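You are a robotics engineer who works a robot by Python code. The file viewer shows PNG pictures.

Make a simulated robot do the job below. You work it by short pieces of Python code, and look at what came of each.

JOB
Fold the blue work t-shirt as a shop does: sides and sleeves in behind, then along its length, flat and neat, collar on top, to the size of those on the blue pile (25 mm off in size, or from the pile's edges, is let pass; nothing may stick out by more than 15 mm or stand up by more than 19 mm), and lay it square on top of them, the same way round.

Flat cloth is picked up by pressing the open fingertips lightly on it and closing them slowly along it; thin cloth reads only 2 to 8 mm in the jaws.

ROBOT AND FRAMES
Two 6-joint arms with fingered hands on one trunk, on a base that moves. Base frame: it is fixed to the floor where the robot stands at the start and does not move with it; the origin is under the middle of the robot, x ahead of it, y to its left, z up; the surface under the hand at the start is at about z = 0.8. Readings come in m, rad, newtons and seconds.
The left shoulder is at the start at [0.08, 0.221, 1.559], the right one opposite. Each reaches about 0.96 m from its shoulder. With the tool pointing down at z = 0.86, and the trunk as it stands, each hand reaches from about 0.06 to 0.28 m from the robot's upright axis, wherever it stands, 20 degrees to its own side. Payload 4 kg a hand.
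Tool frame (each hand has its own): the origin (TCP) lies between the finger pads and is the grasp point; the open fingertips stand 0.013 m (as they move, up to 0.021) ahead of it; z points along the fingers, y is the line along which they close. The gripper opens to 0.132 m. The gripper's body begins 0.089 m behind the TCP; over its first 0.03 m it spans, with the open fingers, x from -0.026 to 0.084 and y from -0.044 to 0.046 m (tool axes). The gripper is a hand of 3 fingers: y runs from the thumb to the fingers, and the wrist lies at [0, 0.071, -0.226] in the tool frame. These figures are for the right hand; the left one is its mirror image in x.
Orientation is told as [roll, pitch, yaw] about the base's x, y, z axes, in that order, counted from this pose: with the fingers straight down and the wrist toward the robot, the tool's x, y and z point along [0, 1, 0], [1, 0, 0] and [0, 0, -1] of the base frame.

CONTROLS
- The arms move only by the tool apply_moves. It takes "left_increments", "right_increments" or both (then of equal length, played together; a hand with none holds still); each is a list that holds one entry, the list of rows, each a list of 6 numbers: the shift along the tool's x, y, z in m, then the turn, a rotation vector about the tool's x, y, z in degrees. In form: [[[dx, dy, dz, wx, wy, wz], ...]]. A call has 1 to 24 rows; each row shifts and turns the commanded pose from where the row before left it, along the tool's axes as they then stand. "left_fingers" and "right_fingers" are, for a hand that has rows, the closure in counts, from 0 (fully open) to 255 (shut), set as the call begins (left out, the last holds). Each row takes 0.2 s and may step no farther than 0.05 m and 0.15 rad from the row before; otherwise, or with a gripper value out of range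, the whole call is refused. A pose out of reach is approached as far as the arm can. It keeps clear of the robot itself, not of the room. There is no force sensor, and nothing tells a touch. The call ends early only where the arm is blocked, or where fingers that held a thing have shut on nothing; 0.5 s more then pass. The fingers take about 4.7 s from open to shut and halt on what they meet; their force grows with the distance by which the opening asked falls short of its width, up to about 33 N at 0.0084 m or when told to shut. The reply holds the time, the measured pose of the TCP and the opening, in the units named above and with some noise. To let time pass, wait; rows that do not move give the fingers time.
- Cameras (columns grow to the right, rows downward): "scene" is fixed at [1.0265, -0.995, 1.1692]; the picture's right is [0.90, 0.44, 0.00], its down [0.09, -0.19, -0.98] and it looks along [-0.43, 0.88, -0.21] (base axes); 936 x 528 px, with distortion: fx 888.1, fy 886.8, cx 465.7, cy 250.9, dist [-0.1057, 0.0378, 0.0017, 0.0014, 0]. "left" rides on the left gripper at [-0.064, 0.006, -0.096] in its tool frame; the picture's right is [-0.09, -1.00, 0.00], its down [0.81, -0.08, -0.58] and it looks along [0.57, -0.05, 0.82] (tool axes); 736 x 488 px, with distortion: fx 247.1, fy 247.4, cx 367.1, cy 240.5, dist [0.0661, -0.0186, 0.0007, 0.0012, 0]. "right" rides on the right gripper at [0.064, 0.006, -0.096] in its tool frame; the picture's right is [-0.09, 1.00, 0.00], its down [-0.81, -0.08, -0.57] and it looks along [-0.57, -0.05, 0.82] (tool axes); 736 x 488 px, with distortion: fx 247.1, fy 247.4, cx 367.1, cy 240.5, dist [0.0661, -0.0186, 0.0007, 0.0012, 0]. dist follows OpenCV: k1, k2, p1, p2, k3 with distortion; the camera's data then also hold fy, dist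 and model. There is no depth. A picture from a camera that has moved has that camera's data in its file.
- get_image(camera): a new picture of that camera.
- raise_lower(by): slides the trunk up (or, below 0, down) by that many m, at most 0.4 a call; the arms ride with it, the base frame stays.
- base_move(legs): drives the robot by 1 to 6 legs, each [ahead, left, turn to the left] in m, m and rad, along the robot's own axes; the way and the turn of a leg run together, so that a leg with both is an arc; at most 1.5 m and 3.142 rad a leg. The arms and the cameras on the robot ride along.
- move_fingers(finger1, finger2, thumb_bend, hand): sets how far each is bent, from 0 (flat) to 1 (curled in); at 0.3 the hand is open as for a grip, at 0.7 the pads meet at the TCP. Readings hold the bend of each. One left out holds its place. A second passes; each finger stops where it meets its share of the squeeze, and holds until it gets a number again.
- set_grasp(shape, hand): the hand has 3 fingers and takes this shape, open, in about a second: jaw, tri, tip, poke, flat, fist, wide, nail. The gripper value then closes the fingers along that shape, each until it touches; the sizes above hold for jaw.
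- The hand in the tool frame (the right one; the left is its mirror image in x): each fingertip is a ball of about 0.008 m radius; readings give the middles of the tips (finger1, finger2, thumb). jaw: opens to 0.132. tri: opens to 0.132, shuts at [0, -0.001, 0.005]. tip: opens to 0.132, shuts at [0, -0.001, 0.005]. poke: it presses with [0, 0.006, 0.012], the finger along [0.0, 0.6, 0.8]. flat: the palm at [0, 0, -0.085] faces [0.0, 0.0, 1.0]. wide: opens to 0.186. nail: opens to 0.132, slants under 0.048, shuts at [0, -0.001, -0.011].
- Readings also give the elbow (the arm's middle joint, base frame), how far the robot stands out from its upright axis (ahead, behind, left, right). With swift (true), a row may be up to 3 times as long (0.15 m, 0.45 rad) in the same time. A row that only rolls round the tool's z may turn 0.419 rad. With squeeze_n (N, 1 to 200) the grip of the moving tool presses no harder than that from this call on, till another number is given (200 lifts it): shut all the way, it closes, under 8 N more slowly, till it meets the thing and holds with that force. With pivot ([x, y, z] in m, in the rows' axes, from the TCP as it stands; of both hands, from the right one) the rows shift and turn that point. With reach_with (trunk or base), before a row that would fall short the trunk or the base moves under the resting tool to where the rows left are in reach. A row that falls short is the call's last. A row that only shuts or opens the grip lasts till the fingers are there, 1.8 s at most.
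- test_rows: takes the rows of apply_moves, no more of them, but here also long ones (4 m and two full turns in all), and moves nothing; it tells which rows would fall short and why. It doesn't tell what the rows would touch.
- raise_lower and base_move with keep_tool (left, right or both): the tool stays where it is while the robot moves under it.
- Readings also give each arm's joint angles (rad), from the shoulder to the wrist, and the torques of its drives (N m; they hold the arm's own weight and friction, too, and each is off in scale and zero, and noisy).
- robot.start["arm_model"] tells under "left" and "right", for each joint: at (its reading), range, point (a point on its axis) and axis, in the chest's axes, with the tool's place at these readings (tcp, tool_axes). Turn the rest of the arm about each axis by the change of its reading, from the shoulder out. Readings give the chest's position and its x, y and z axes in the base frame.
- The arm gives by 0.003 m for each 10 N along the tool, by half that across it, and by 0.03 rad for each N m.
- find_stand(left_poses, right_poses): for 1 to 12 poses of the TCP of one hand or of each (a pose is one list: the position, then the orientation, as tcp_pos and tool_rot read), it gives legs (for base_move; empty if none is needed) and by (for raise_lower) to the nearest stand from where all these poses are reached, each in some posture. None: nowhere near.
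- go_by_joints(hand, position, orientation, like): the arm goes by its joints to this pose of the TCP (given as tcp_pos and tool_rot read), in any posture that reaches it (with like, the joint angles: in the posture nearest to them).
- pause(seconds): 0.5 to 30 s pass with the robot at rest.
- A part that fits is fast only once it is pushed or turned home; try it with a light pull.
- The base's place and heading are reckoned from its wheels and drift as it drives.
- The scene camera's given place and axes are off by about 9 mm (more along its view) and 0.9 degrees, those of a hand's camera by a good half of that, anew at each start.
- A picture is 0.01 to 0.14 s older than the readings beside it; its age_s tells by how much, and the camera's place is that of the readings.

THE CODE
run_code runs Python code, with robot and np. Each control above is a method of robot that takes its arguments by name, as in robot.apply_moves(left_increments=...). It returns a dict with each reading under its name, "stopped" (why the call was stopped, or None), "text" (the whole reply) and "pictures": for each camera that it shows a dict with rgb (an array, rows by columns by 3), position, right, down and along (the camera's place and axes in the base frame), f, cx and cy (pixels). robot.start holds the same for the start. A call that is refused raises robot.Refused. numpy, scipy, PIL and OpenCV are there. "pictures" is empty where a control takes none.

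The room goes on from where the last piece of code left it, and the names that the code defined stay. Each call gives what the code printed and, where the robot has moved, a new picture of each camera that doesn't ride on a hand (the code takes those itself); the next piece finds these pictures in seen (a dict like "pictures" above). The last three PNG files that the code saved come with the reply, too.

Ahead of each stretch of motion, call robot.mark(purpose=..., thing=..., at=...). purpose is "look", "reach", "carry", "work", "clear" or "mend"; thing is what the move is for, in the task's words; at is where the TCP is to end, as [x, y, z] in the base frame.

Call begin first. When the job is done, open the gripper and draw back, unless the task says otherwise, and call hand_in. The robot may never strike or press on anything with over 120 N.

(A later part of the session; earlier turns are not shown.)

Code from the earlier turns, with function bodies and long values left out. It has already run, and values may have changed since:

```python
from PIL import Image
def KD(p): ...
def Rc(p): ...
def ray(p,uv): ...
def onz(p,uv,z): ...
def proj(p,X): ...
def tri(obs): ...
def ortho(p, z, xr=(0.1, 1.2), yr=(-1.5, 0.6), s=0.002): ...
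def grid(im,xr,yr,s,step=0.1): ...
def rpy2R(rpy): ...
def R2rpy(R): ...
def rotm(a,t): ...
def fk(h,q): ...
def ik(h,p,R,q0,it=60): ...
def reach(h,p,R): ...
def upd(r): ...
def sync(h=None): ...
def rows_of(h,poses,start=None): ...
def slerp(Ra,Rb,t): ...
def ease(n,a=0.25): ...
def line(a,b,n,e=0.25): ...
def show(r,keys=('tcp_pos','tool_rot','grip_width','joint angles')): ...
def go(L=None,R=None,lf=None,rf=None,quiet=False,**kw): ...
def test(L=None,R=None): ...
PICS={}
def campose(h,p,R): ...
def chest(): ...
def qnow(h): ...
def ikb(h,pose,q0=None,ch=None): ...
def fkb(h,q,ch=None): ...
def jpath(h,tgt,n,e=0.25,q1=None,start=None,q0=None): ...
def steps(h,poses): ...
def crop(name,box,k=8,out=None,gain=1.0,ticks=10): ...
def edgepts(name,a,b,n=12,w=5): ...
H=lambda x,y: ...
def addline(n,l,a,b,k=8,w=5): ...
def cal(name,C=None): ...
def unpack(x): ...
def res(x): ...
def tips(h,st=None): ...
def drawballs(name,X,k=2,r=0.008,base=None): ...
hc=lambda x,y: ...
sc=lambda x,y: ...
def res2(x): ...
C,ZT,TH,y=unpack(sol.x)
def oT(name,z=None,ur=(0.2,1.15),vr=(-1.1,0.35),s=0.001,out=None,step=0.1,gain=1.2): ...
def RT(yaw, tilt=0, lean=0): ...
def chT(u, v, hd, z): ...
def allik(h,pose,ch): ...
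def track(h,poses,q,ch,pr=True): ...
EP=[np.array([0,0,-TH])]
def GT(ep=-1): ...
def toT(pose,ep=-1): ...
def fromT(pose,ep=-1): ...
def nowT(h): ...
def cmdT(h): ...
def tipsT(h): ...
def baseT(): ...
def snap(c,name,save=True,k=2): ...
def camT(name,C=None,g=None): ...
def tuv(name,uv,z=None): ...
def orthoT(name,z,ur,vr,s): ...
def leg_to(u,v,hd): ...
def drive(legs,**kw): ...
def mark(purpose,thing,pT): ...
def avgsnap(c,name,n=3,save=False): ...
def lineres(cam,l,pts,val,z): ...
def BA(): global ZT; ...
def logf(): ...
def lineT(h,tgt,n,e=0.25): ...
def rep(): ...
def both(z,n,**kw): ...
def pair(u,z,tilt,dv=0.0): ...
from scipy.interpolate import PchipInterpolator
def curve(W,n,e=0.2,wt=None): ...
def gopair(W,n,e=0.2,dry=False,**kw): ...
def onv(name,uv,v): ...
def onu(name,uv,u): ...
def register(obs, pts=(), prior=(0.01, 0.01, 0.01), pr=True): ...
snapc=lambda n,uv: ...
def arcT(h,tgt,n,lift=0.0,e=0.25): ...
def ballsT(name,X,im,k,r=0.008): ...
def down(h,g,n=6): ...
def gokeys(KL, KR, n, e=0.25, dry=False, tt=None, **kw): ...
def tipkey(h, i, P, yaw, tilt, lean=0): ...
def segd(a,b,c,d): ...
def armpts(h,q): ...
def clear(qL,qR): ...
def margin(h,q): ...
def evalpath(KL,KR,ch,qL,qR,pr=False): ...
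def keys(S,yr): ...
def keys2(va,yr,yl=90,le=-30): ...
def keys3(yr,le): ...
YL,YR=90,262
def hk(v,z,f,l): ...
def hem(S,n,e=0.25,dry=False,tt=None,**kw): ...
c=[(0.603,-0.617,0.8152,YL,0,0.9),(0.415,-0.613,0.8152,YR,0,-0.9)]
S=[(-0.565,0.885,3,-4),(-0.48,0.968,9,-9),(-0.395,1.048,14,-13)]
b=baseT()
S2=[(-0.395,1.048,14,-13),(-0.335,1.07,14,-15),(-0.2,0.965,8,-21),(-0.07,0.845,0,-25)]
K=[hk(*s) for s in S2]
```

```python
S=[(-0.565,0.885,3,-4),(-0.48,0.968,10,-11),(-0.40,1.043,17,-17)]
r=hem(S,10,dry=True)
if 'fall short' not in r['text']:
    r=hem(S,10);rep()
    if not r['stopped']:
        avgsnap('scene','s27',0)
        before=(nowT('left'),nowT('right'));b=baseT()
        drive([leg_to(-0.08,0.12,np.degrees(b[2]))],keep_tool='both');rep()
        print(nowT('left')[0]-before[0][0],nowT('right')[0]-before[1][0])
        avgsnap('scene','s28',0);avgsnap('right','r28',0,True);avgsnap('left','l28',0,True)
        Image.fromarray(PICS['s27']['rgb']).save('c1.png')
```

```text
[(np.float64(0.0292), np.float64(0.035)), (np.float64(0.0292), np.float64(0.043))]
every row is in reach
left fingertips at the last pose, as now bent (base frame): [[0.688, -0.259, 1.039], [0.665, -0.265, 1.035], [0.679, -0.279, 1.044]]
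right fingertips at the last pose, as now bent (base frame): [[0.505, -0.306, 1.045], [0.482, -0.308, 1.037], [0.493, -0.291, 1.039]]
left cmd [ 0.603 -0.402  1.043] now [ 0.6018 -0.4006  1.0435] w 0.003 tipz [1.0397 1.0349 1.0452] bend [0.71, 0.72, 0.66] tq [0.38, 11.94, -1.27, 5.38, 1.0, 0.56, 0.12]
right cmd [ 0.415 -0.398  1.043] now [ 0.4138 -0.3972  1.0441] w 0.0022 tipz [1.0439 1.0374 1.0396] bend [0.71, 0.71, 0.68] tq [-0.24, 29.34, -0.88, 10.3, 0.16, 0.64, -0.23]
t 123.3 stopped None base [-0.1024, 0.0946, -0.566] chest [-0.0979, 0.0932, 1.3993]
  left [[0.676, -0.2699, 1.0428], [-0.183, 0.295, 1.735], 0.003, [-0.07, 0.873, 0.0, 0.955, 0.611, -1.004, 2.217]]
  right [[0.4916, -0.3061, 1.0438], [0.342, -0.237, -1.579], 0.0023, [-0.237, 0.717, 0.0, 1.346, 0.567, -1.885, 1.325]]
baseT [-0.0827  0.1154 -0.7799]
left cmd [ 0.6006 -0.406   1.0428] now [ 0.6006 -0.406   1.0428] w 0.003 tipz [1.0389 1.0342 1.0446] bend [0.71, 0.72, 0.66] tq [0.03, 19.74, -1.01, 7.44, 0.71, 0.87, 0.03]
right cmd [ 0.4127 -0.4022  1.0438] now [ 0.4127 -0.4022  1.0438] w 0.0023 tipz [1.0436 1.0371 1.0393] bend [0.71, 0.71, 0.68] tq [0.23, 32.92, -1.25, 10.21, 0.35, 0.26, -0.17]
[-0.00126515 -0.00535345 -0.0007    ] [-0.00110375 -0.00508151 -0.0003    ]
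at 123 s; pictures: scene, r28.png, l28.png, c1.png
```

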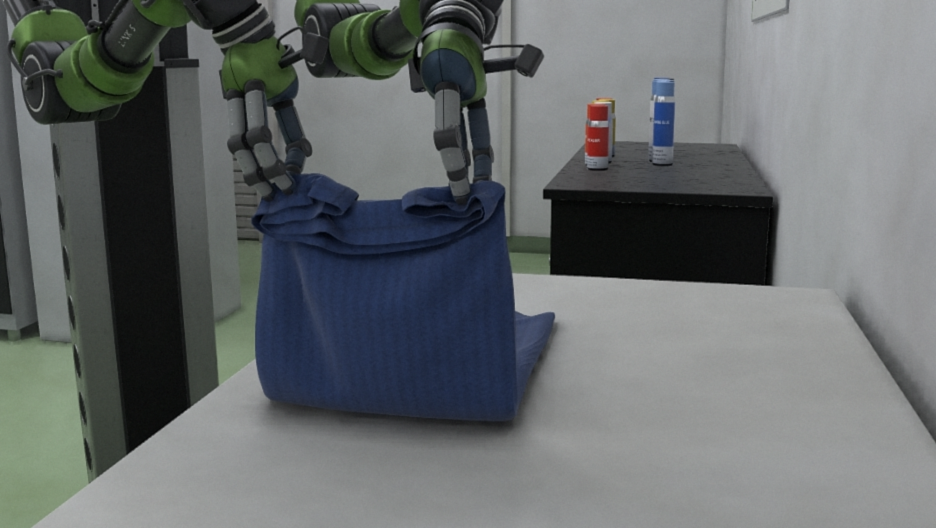

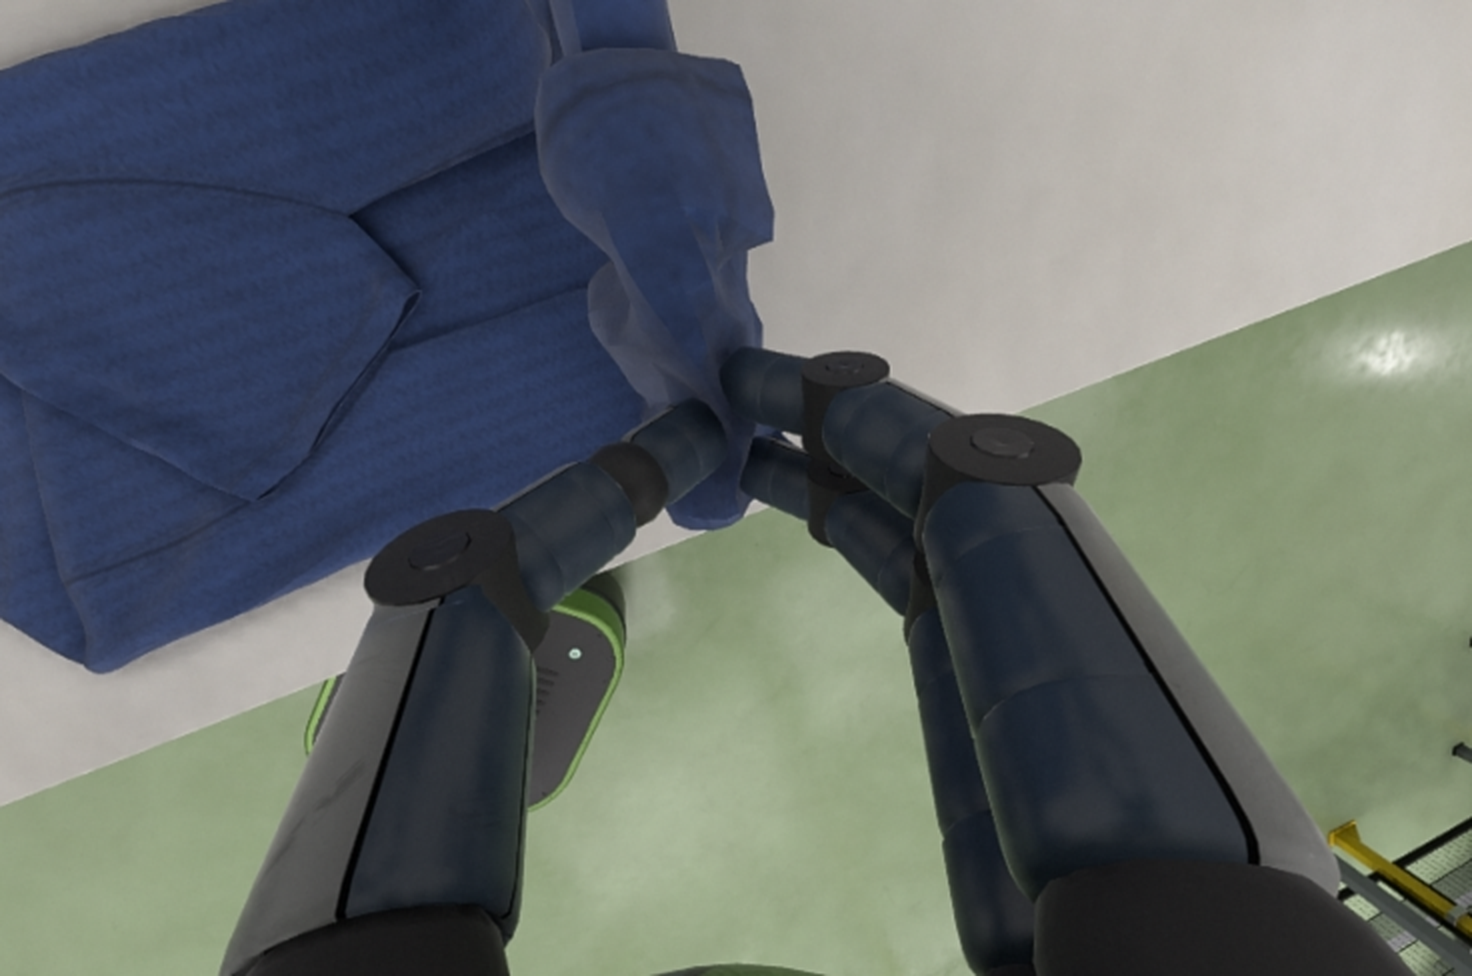

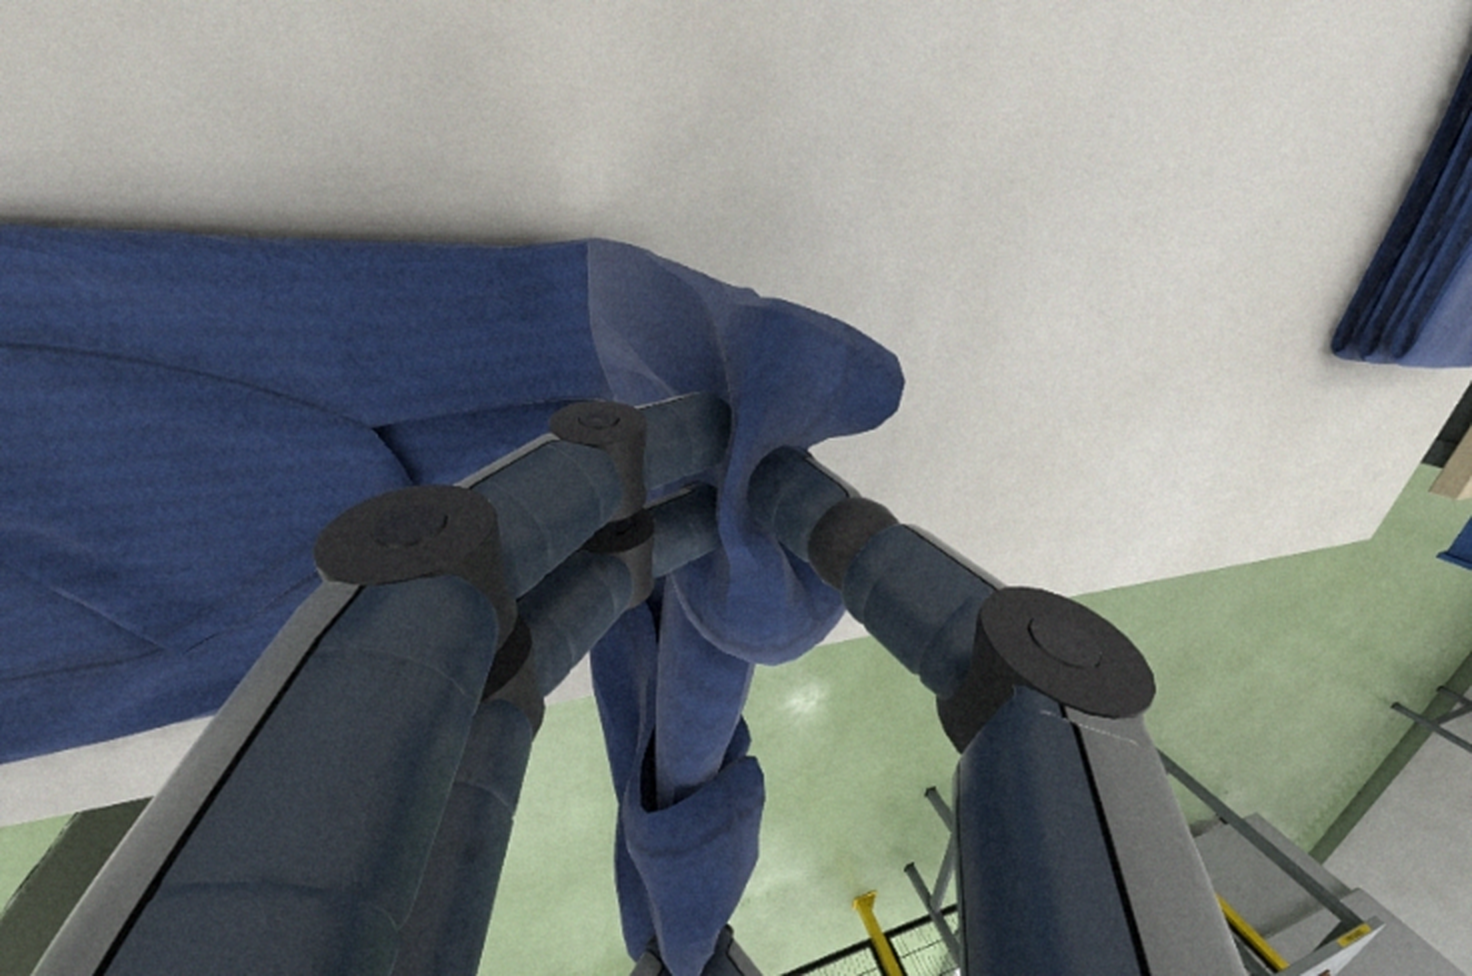

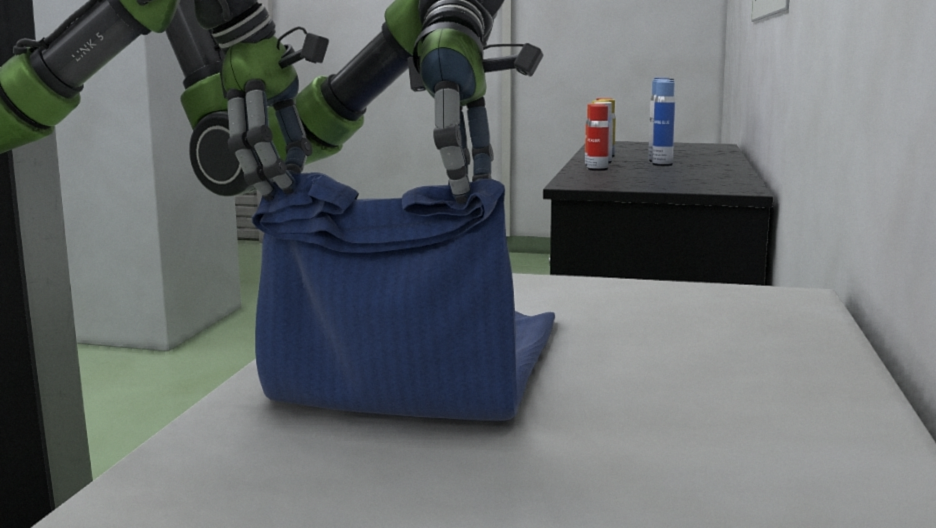

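```python
EP[-1]=EP[-1]+np.array([0.0012,0.005,0])
register([('r28','front',H(10,802),H(300,691),4),('r28','front',H(1040,408),H(1460,246),6),('l28','front',H(10,823),H(140,800),2),('l28','front',H(1070,593),H(1360,540),5)],prior=(0.003,0.002,0.01))
print(nowT('left')[0],nowT('right')[0])
def hk(v,z,f,l): return (0.600,v-0.002,z,YL,f*0.6,l),(0.411,v+0.002,z,YR,f,l)
c=(cmdT('left')[0]+cmdT('right')[0])/2
S=[(c[1],c[2],17,-17),(-0.335,1.068,17,-20),(-0.27,1.03,13,-23),(-0.18,0.955,8,-26),(-0.09,0.867,1,-28)]
r=hem(S,15,0.2,dry=True,tt=[0,2,4,7.3,11])
if 'fall short' not in r['text']:
    hem(S,15,0.2,tt=[0,2,4,7.3,11]);rep()
    avgsnap('scene','s29',1);avgsnap('right','r29',0,True);avgsnap('left','l29',0,True)
    crop('s29',(280,230,600,420),4,gain=1.7)
```

```text
reg [ 0.0045 -0.     -0.002 ] res 2.36 0.85 baseT [-0.0771  0.1204 -0.7818]
[ 0.60519411 -0.4023367   1.0428    ] [ 0.4173199  -0.39820356  1.0438    ]
[(np.float64(0.0339), np.float64(0.032)), (np.float64(0.0339), np.float64(0.043))]
every row is in reach
left fingertips at the last pose, as now bent (base frame): [[0.616, 0.038, 0.86], [0.592, 0.032, 0.86], [0.607, 0.02, 0.871]]
right fingertips at the last pose, as now bent (base frame): [[0.432, -0.009, 0.866], [0.408, -0.012, 0.864], [0.419, 0.004, 0.86]]
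left cmd [ 0.6   -0.092  0.867] now [ 0.5996 -0.0913  0.8667] w 0.003 tipz [0.8605 0.8597 0.8712] bend [0.71, 0.72, 0.66] tq [-0.18, 11.59, -1.36, 7.46, 1.18, 0.05, 0.21]
right cmd [ 0.411 -0.088  0.867] now [ 0.411  -0.0873  0.8666] w 0.0024 tipz [0.8644 0.8644 0.8599] bend [0.71, 0.71, 0.68] tq [-0.22, 29.36, -1.3, 9.88, 0.19, 0.18, -0.14]
at 127 s; pictures: scene, r29.png, l29.png, crop_s29.png
```

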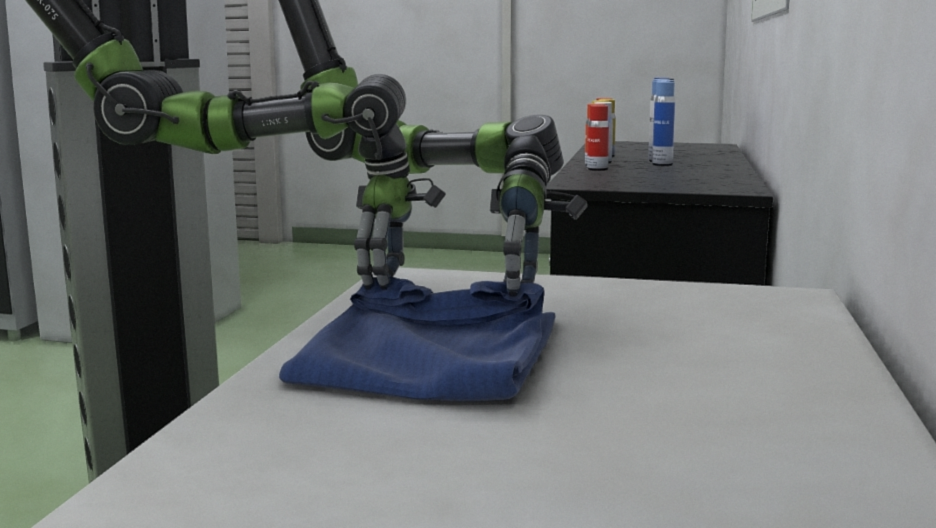

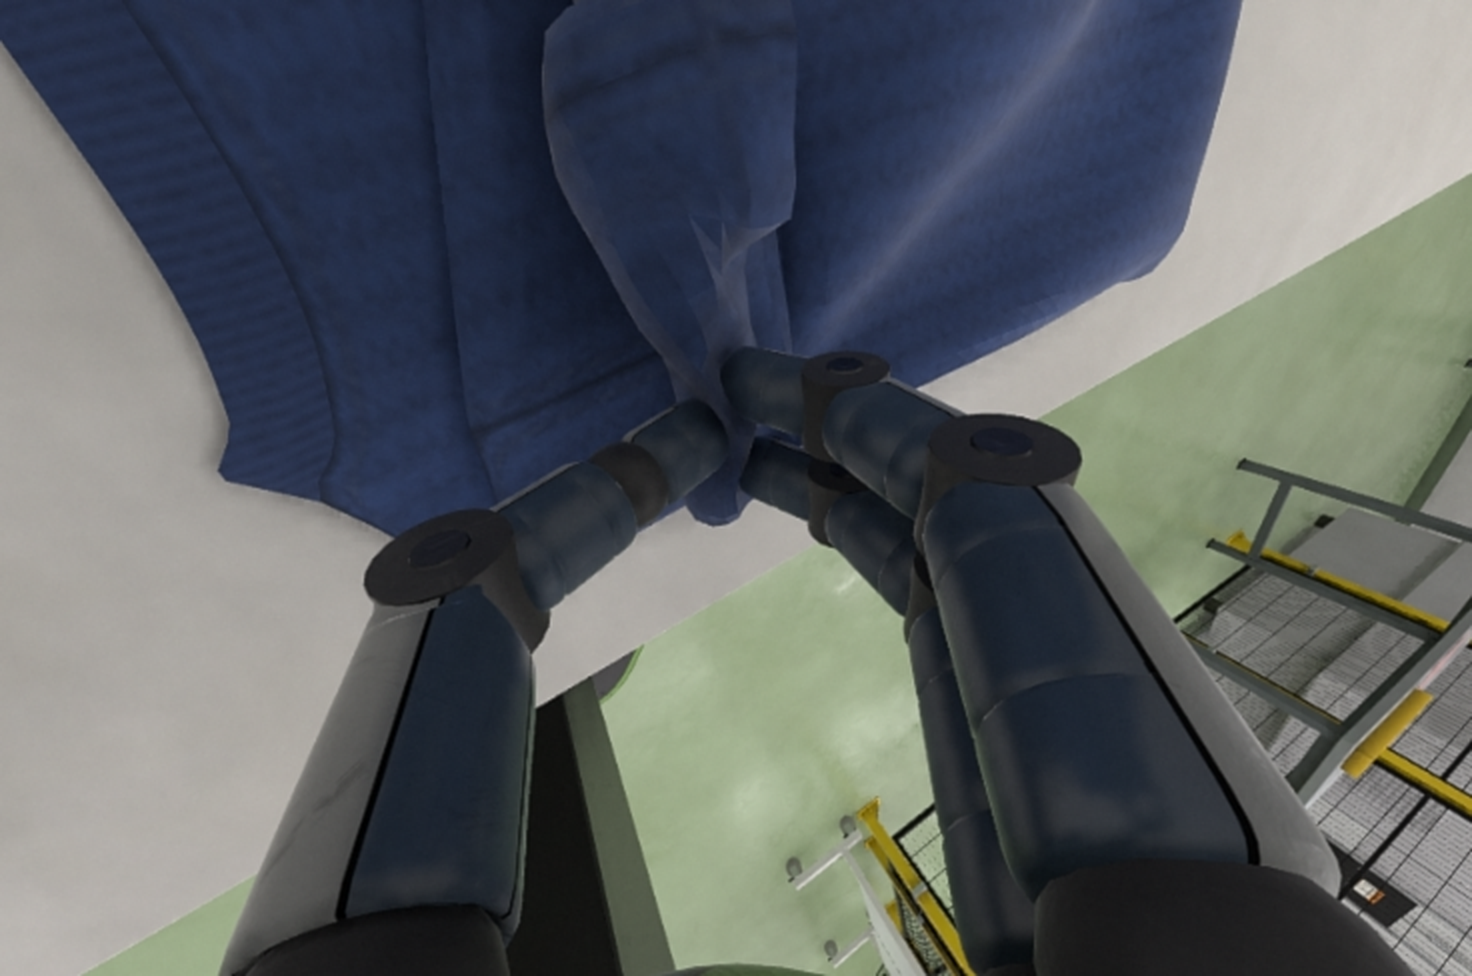

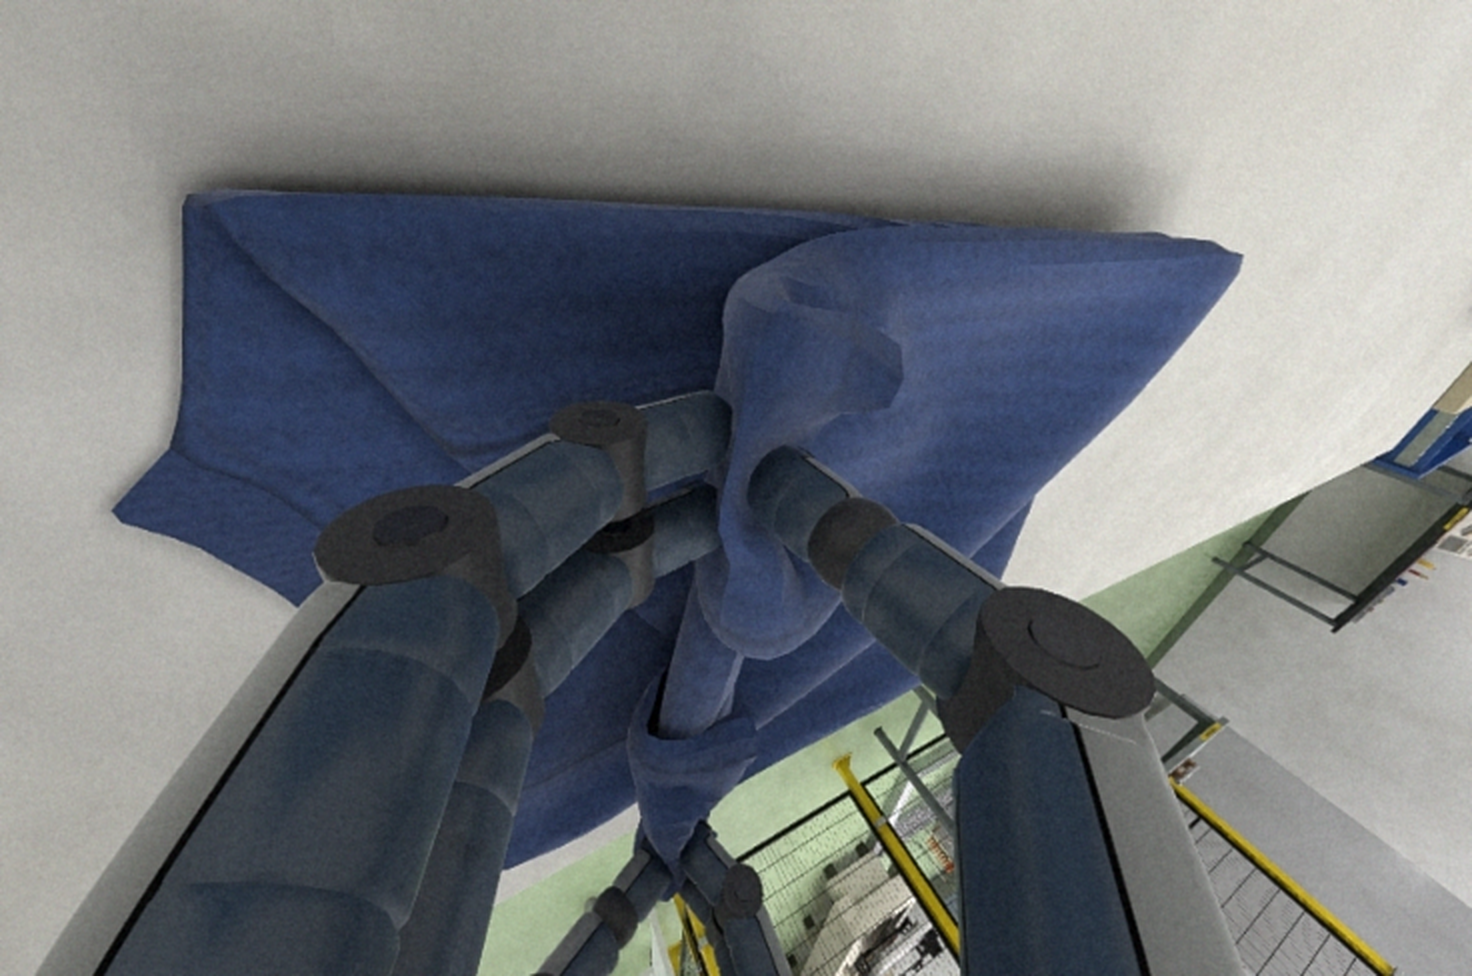

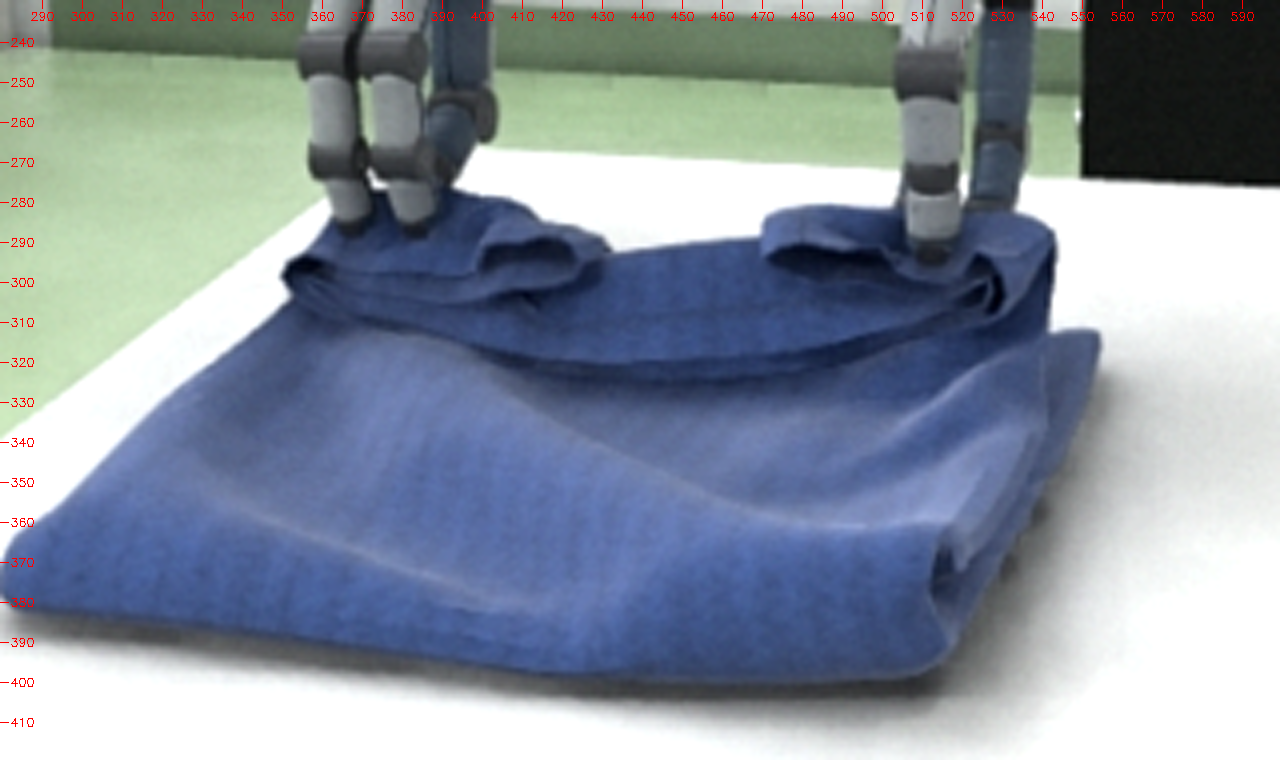

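```python
print('collar tips',tuv('r29',[H(219,472)],ZT+0.003).round(4),tuv('l29',[H(114,513)],ZT+0.003).round(4),'corner',tuv('l29',[H(186,197)],ZT+0.012).round(4))
print('fold far top',tri([(camT('s29'),(512,362)),(camT('l29'),H(1243,257))]))
print('fold near',tri([(camT('s29'),(279.5,376)),(camT('r29'),H(1172,255))]))
print('bottom edge',tuv('s29',[(283,382),(350,389),(430,398),(505,399)],ZT+0.003).round(4))
oT('r29',ZT+0.018,(0.28,0.70),(-0.42,0.06),0.0005,step=0.025,gain=1.5)
oT('l29',ZT+0.018,(0.28,0.70),(-0.42,0.06),0.0005,step=0.025,gain=1.3)
```

```text
collar tips [[0.4283 0.0201 0.8059]] [[0.5815 0.0183 0.8059]] corner [[ 0.6424 -0.0174  0.8149]]
fold far top (array([ 0.63456609, -0.32252845,  0.84884196]), [0.0017372974000524604, 0.001737297400052518])
fold near (array([ 0.36902069, -0.33082165,  0.81678488]), [0.0021916918357411425, 0.002191691835741359])
bottom edge [[ 0.3716 -0.3245  0.8059]
 [ 0.4531 -0.3277  0.8059]
 [ 0.5461 -0.3338  0.8059]
 [ 0.6252 -0.3197  0.8059]]
at 127 s; pictures: o_r29.png, o_l29.png
```

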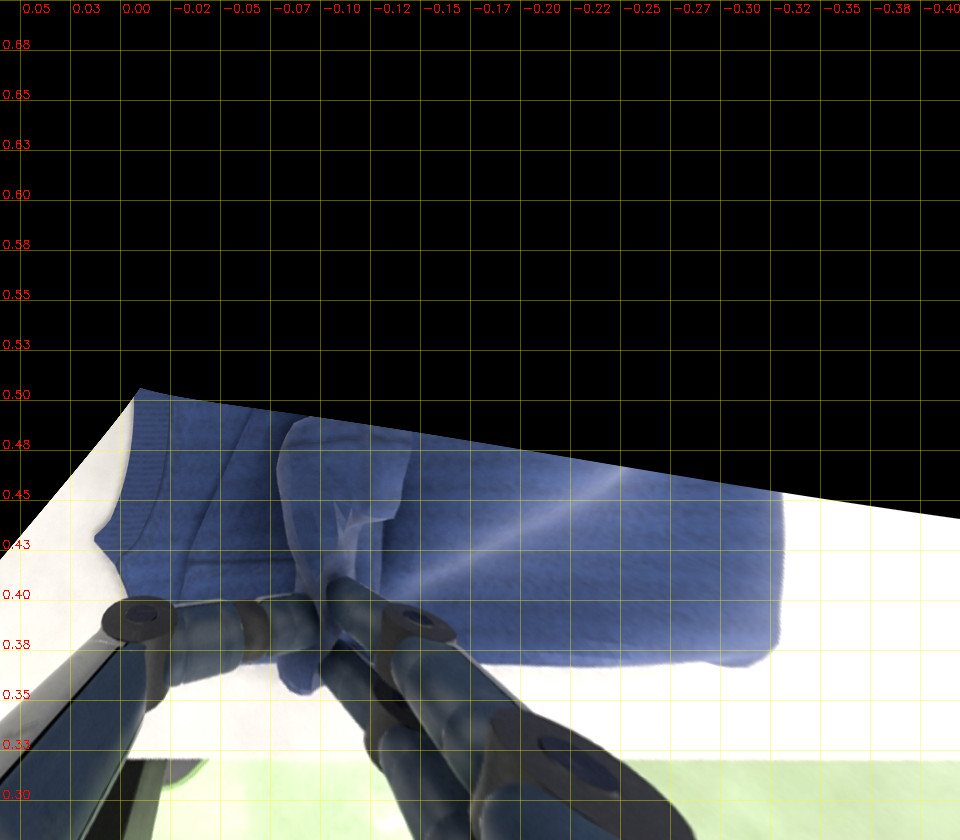

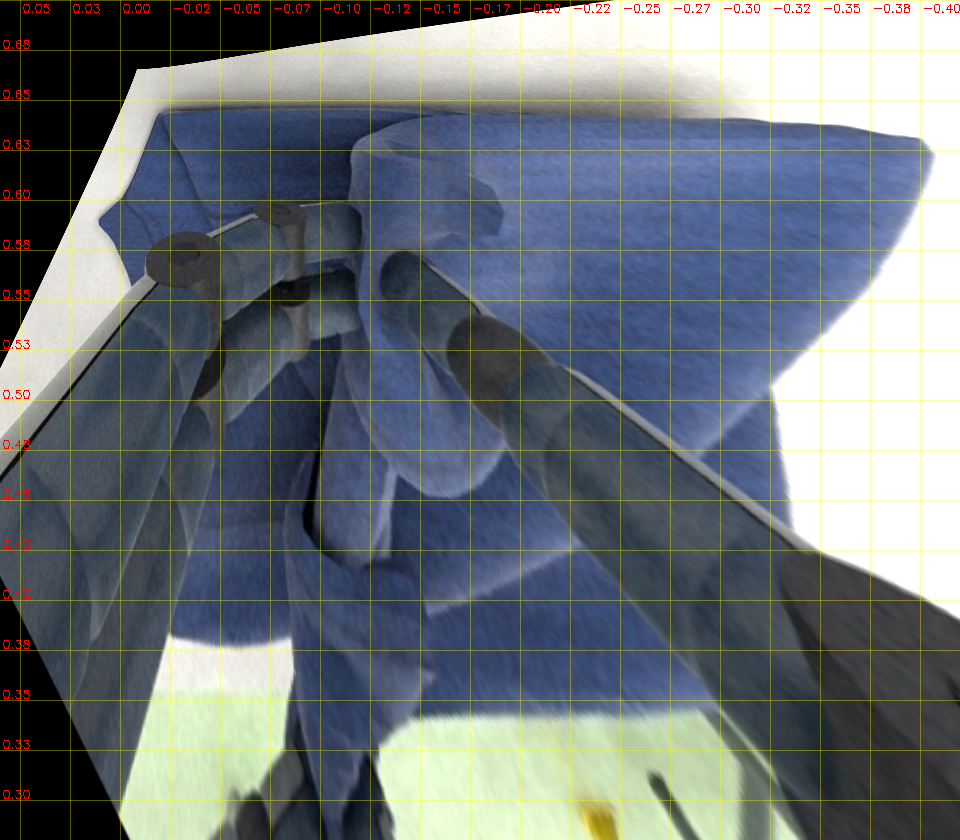

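```python
S=[(-0.09,0.867,1,-28),(-0.078,0.852,0,-28),(-0.069,0.840,0,-28)]
r=hem(S,4,0.3)
mark('clear','hem of the blue work t-shirt',[0.411,0.0,0.90])
def sweep(h,u,yaw,side,n=19):
    # outer digit (side: sign of tool y) follows a path; jaws open at 28 mm/s up to 0.047
    T=np.array([0,3,7,11,14,16,19.]);
    Pv=[None,-0.076,-0.062,-0.030,-0.006,0.0,0.0];Pz=[None,0.836,0.827,0.8245,0.8225,0.845,0.895];Le=[-28,-12,10,12,12,10,4]
    p,R=cmdT(h);t0=np.array([0,side*0.008,0.003]);P0=p+R@t0;Pv[0]=P0[1];Pz[0]=P0[2]
    out=[]
    for i in range(1,n+1):
        w=min(0.047,0.028*max(0,0.2*i));v,z,l=[float(PchipInterpolator(T,k)(i)) for k in(Pv,Pz,Le)]
        R=RT(yaw,0,l);tp=np.array([0,side*(0.008+w/2),0.004])
        out.append(fromT((np.array([P0[0],v,z])-R@tp,R)))
    return out
L=sweep('left',0.6,YL,-1);R=sweep('right',0.411,YR,1)
print(steps('left',L),steps('right',R));r=test(L=L,R=R)
if 'fall short' not in r['text']:
    go(L=L,R=R,lf=165,rf=165,quiet=True);rep()
    avgsnap('scene','s30',1);avgsnap('right','r30',0,True);avgsnap('left','l30',0,True)
    crop('s30',(270,250,590,420),4,gain=1.7)
```

```text
(np.float64(0.0176), np.float64(0.121)) (np.float64(0.0176), np.float64(0.121))
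every row is in reach
left fingertips at the last pose, as now bent (base frame): [[0.588, 0.161, 0.896], [0.565, 0.155, 0.896], [0.581, 0.14, 0.897]]
right fingertips at the last pose, as now bent (base frame): [[0.409, 0.11, 0.896], [0.385, 0.107, 0.896], [0.396, 0.124, 0.899]]
left cmd [0.6    0.0311 0.9012] now [0.5995 0.0325 0.9015] w 0.0475 tipz [0.8982 0.8982 0.8949] bend [0.56, 0.56, 0.56] tq [0.15, 12.58, -0.3, 6.09, 0.88, 0.13, 0.2]
right cmd [0.4143 0.0308 0.9012] now [0.4146 0.0316 0.901 ] w 0.0474 tipz [0.8936 0.8943 0.8992] bend [0.56, 0.56, 0.55] tq [-0.12, 31.03, -0.04, 9.9, 0.54, 0.13, -0.1]
at 132 s; pictures: scene, r30.png, l30.png, crop_s30.png
```

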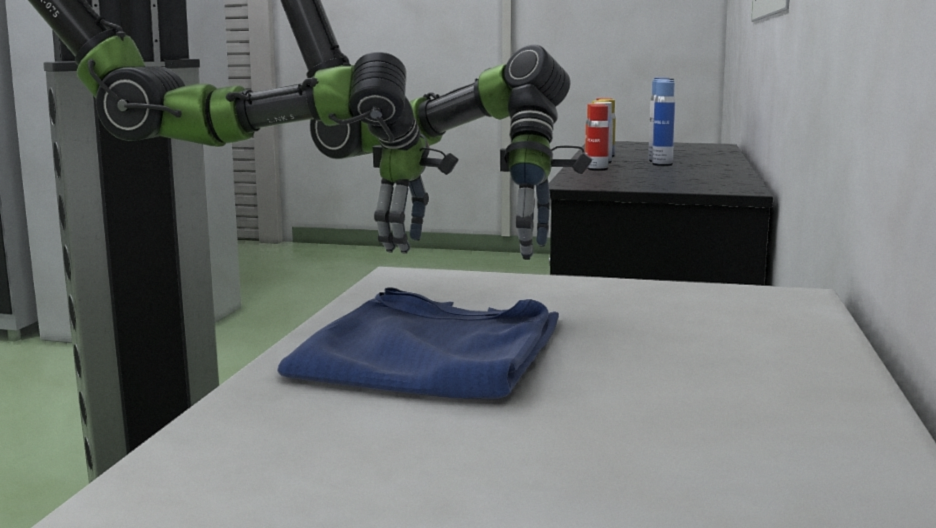

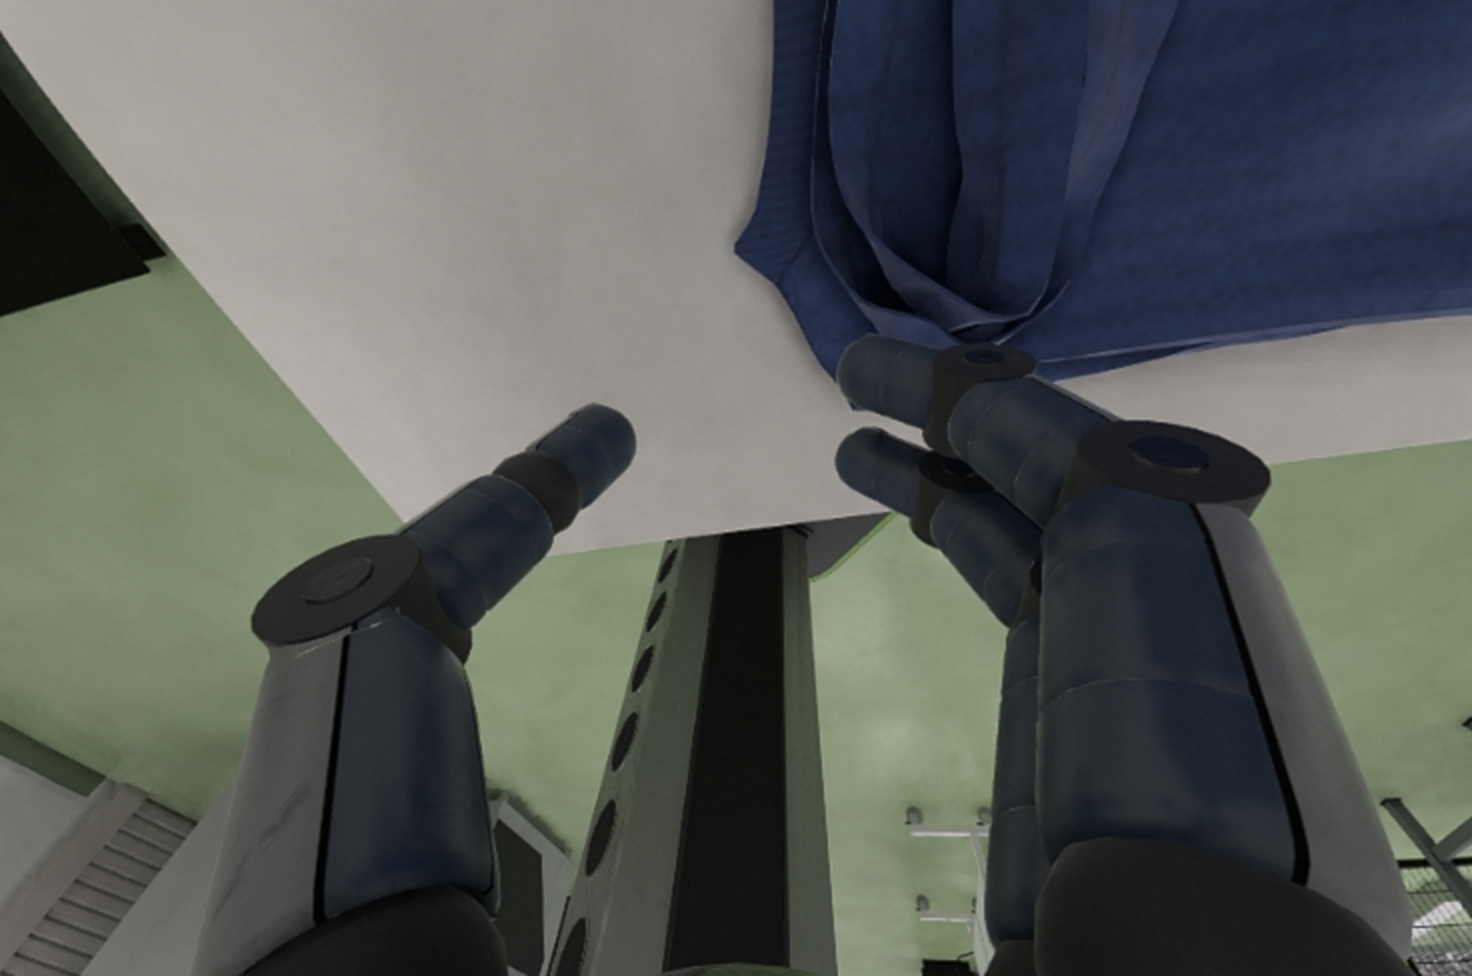

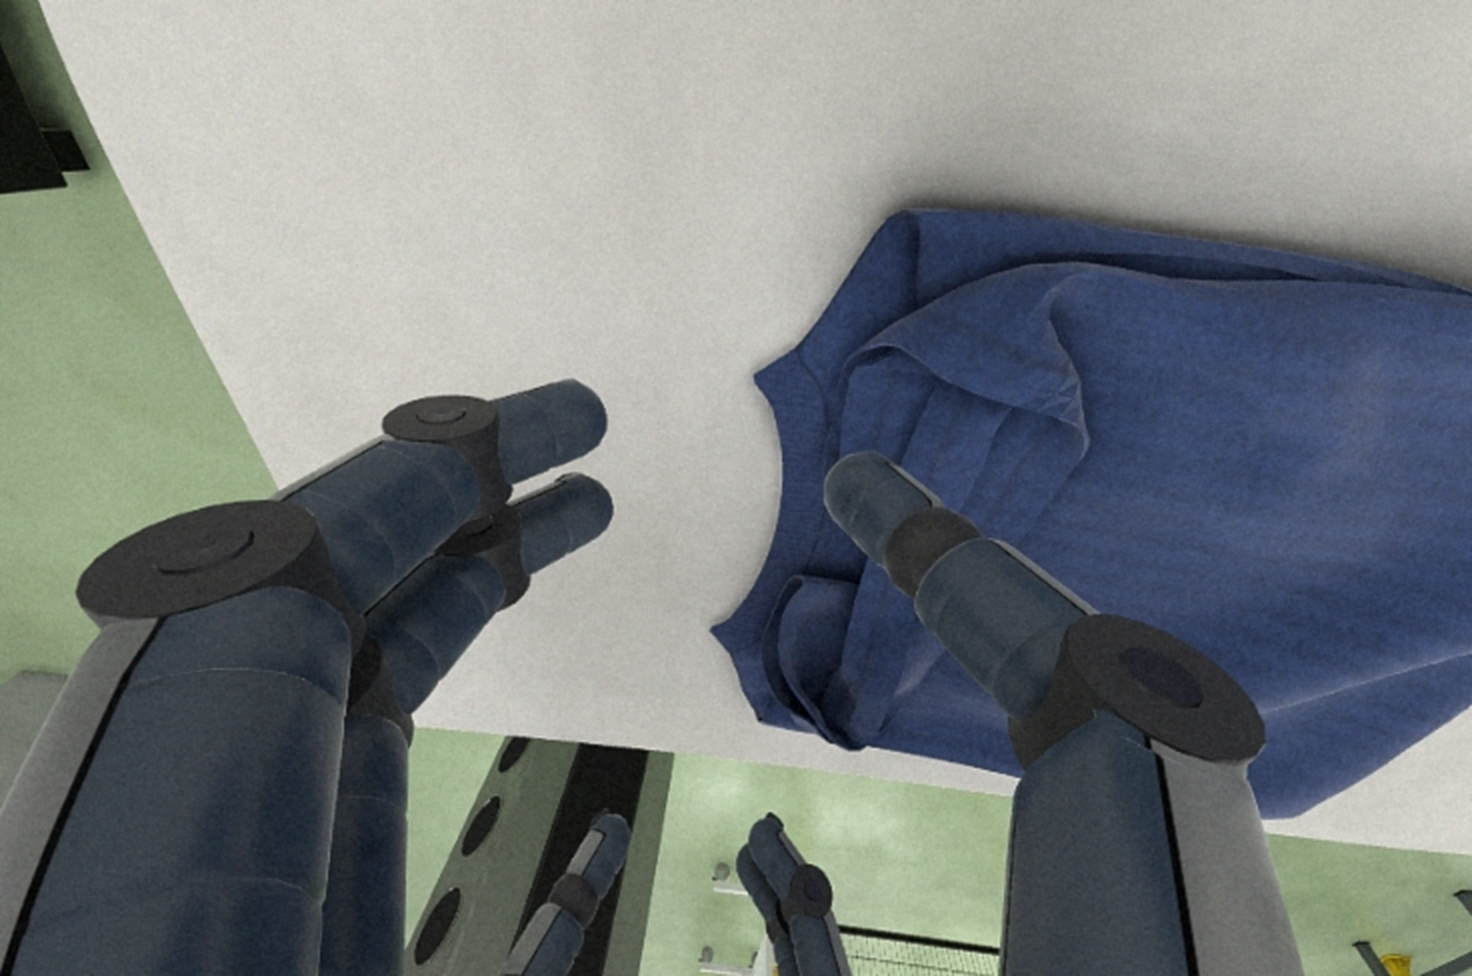

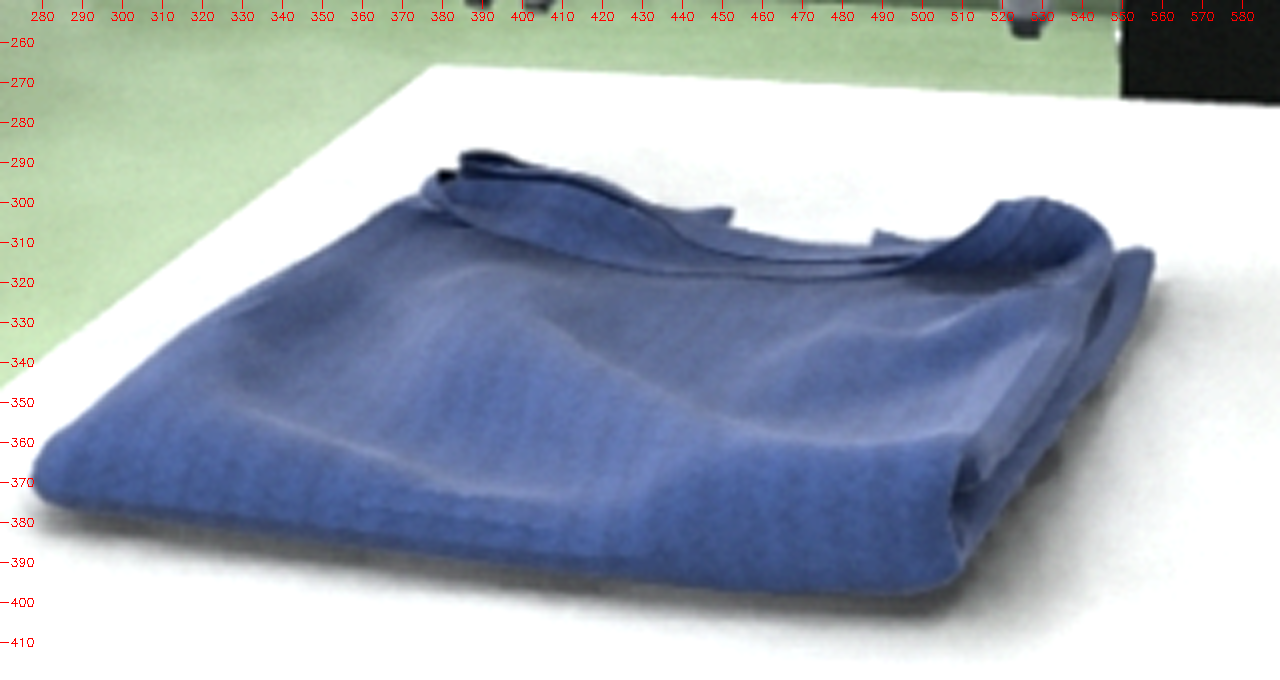

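```python
import time
import inspect
rep()
avgsnap('scene','s31',4,True); avgsnap('left','l31',4,True); avgsnap('right','r31',4,True)
```

```text
left cmd [0.6    0.0311 0.9012] now [0.5995 0.0325 0.9015] w 0.0475 tipz [0.8982 0.8982 0.8949] bend [0.56, 0.56, 0.56] tq [0.15, 12.58, -0.3, 6.09, 0.88, 0.13, 0.2]
right cmd [0.4143 0.0308 0.9012] now [0.4146 0.0316 0.901 ] w 0.0474 tipz [0.8936 0.8943 0.8992] bend [0.56, 0.56, 0.55] tq [-0.12, 31.03, -0.04, 9.9, 0.54, 0.13, -0.1]
at 132 s; pictures: s31.png, l31.png, r31.png
```

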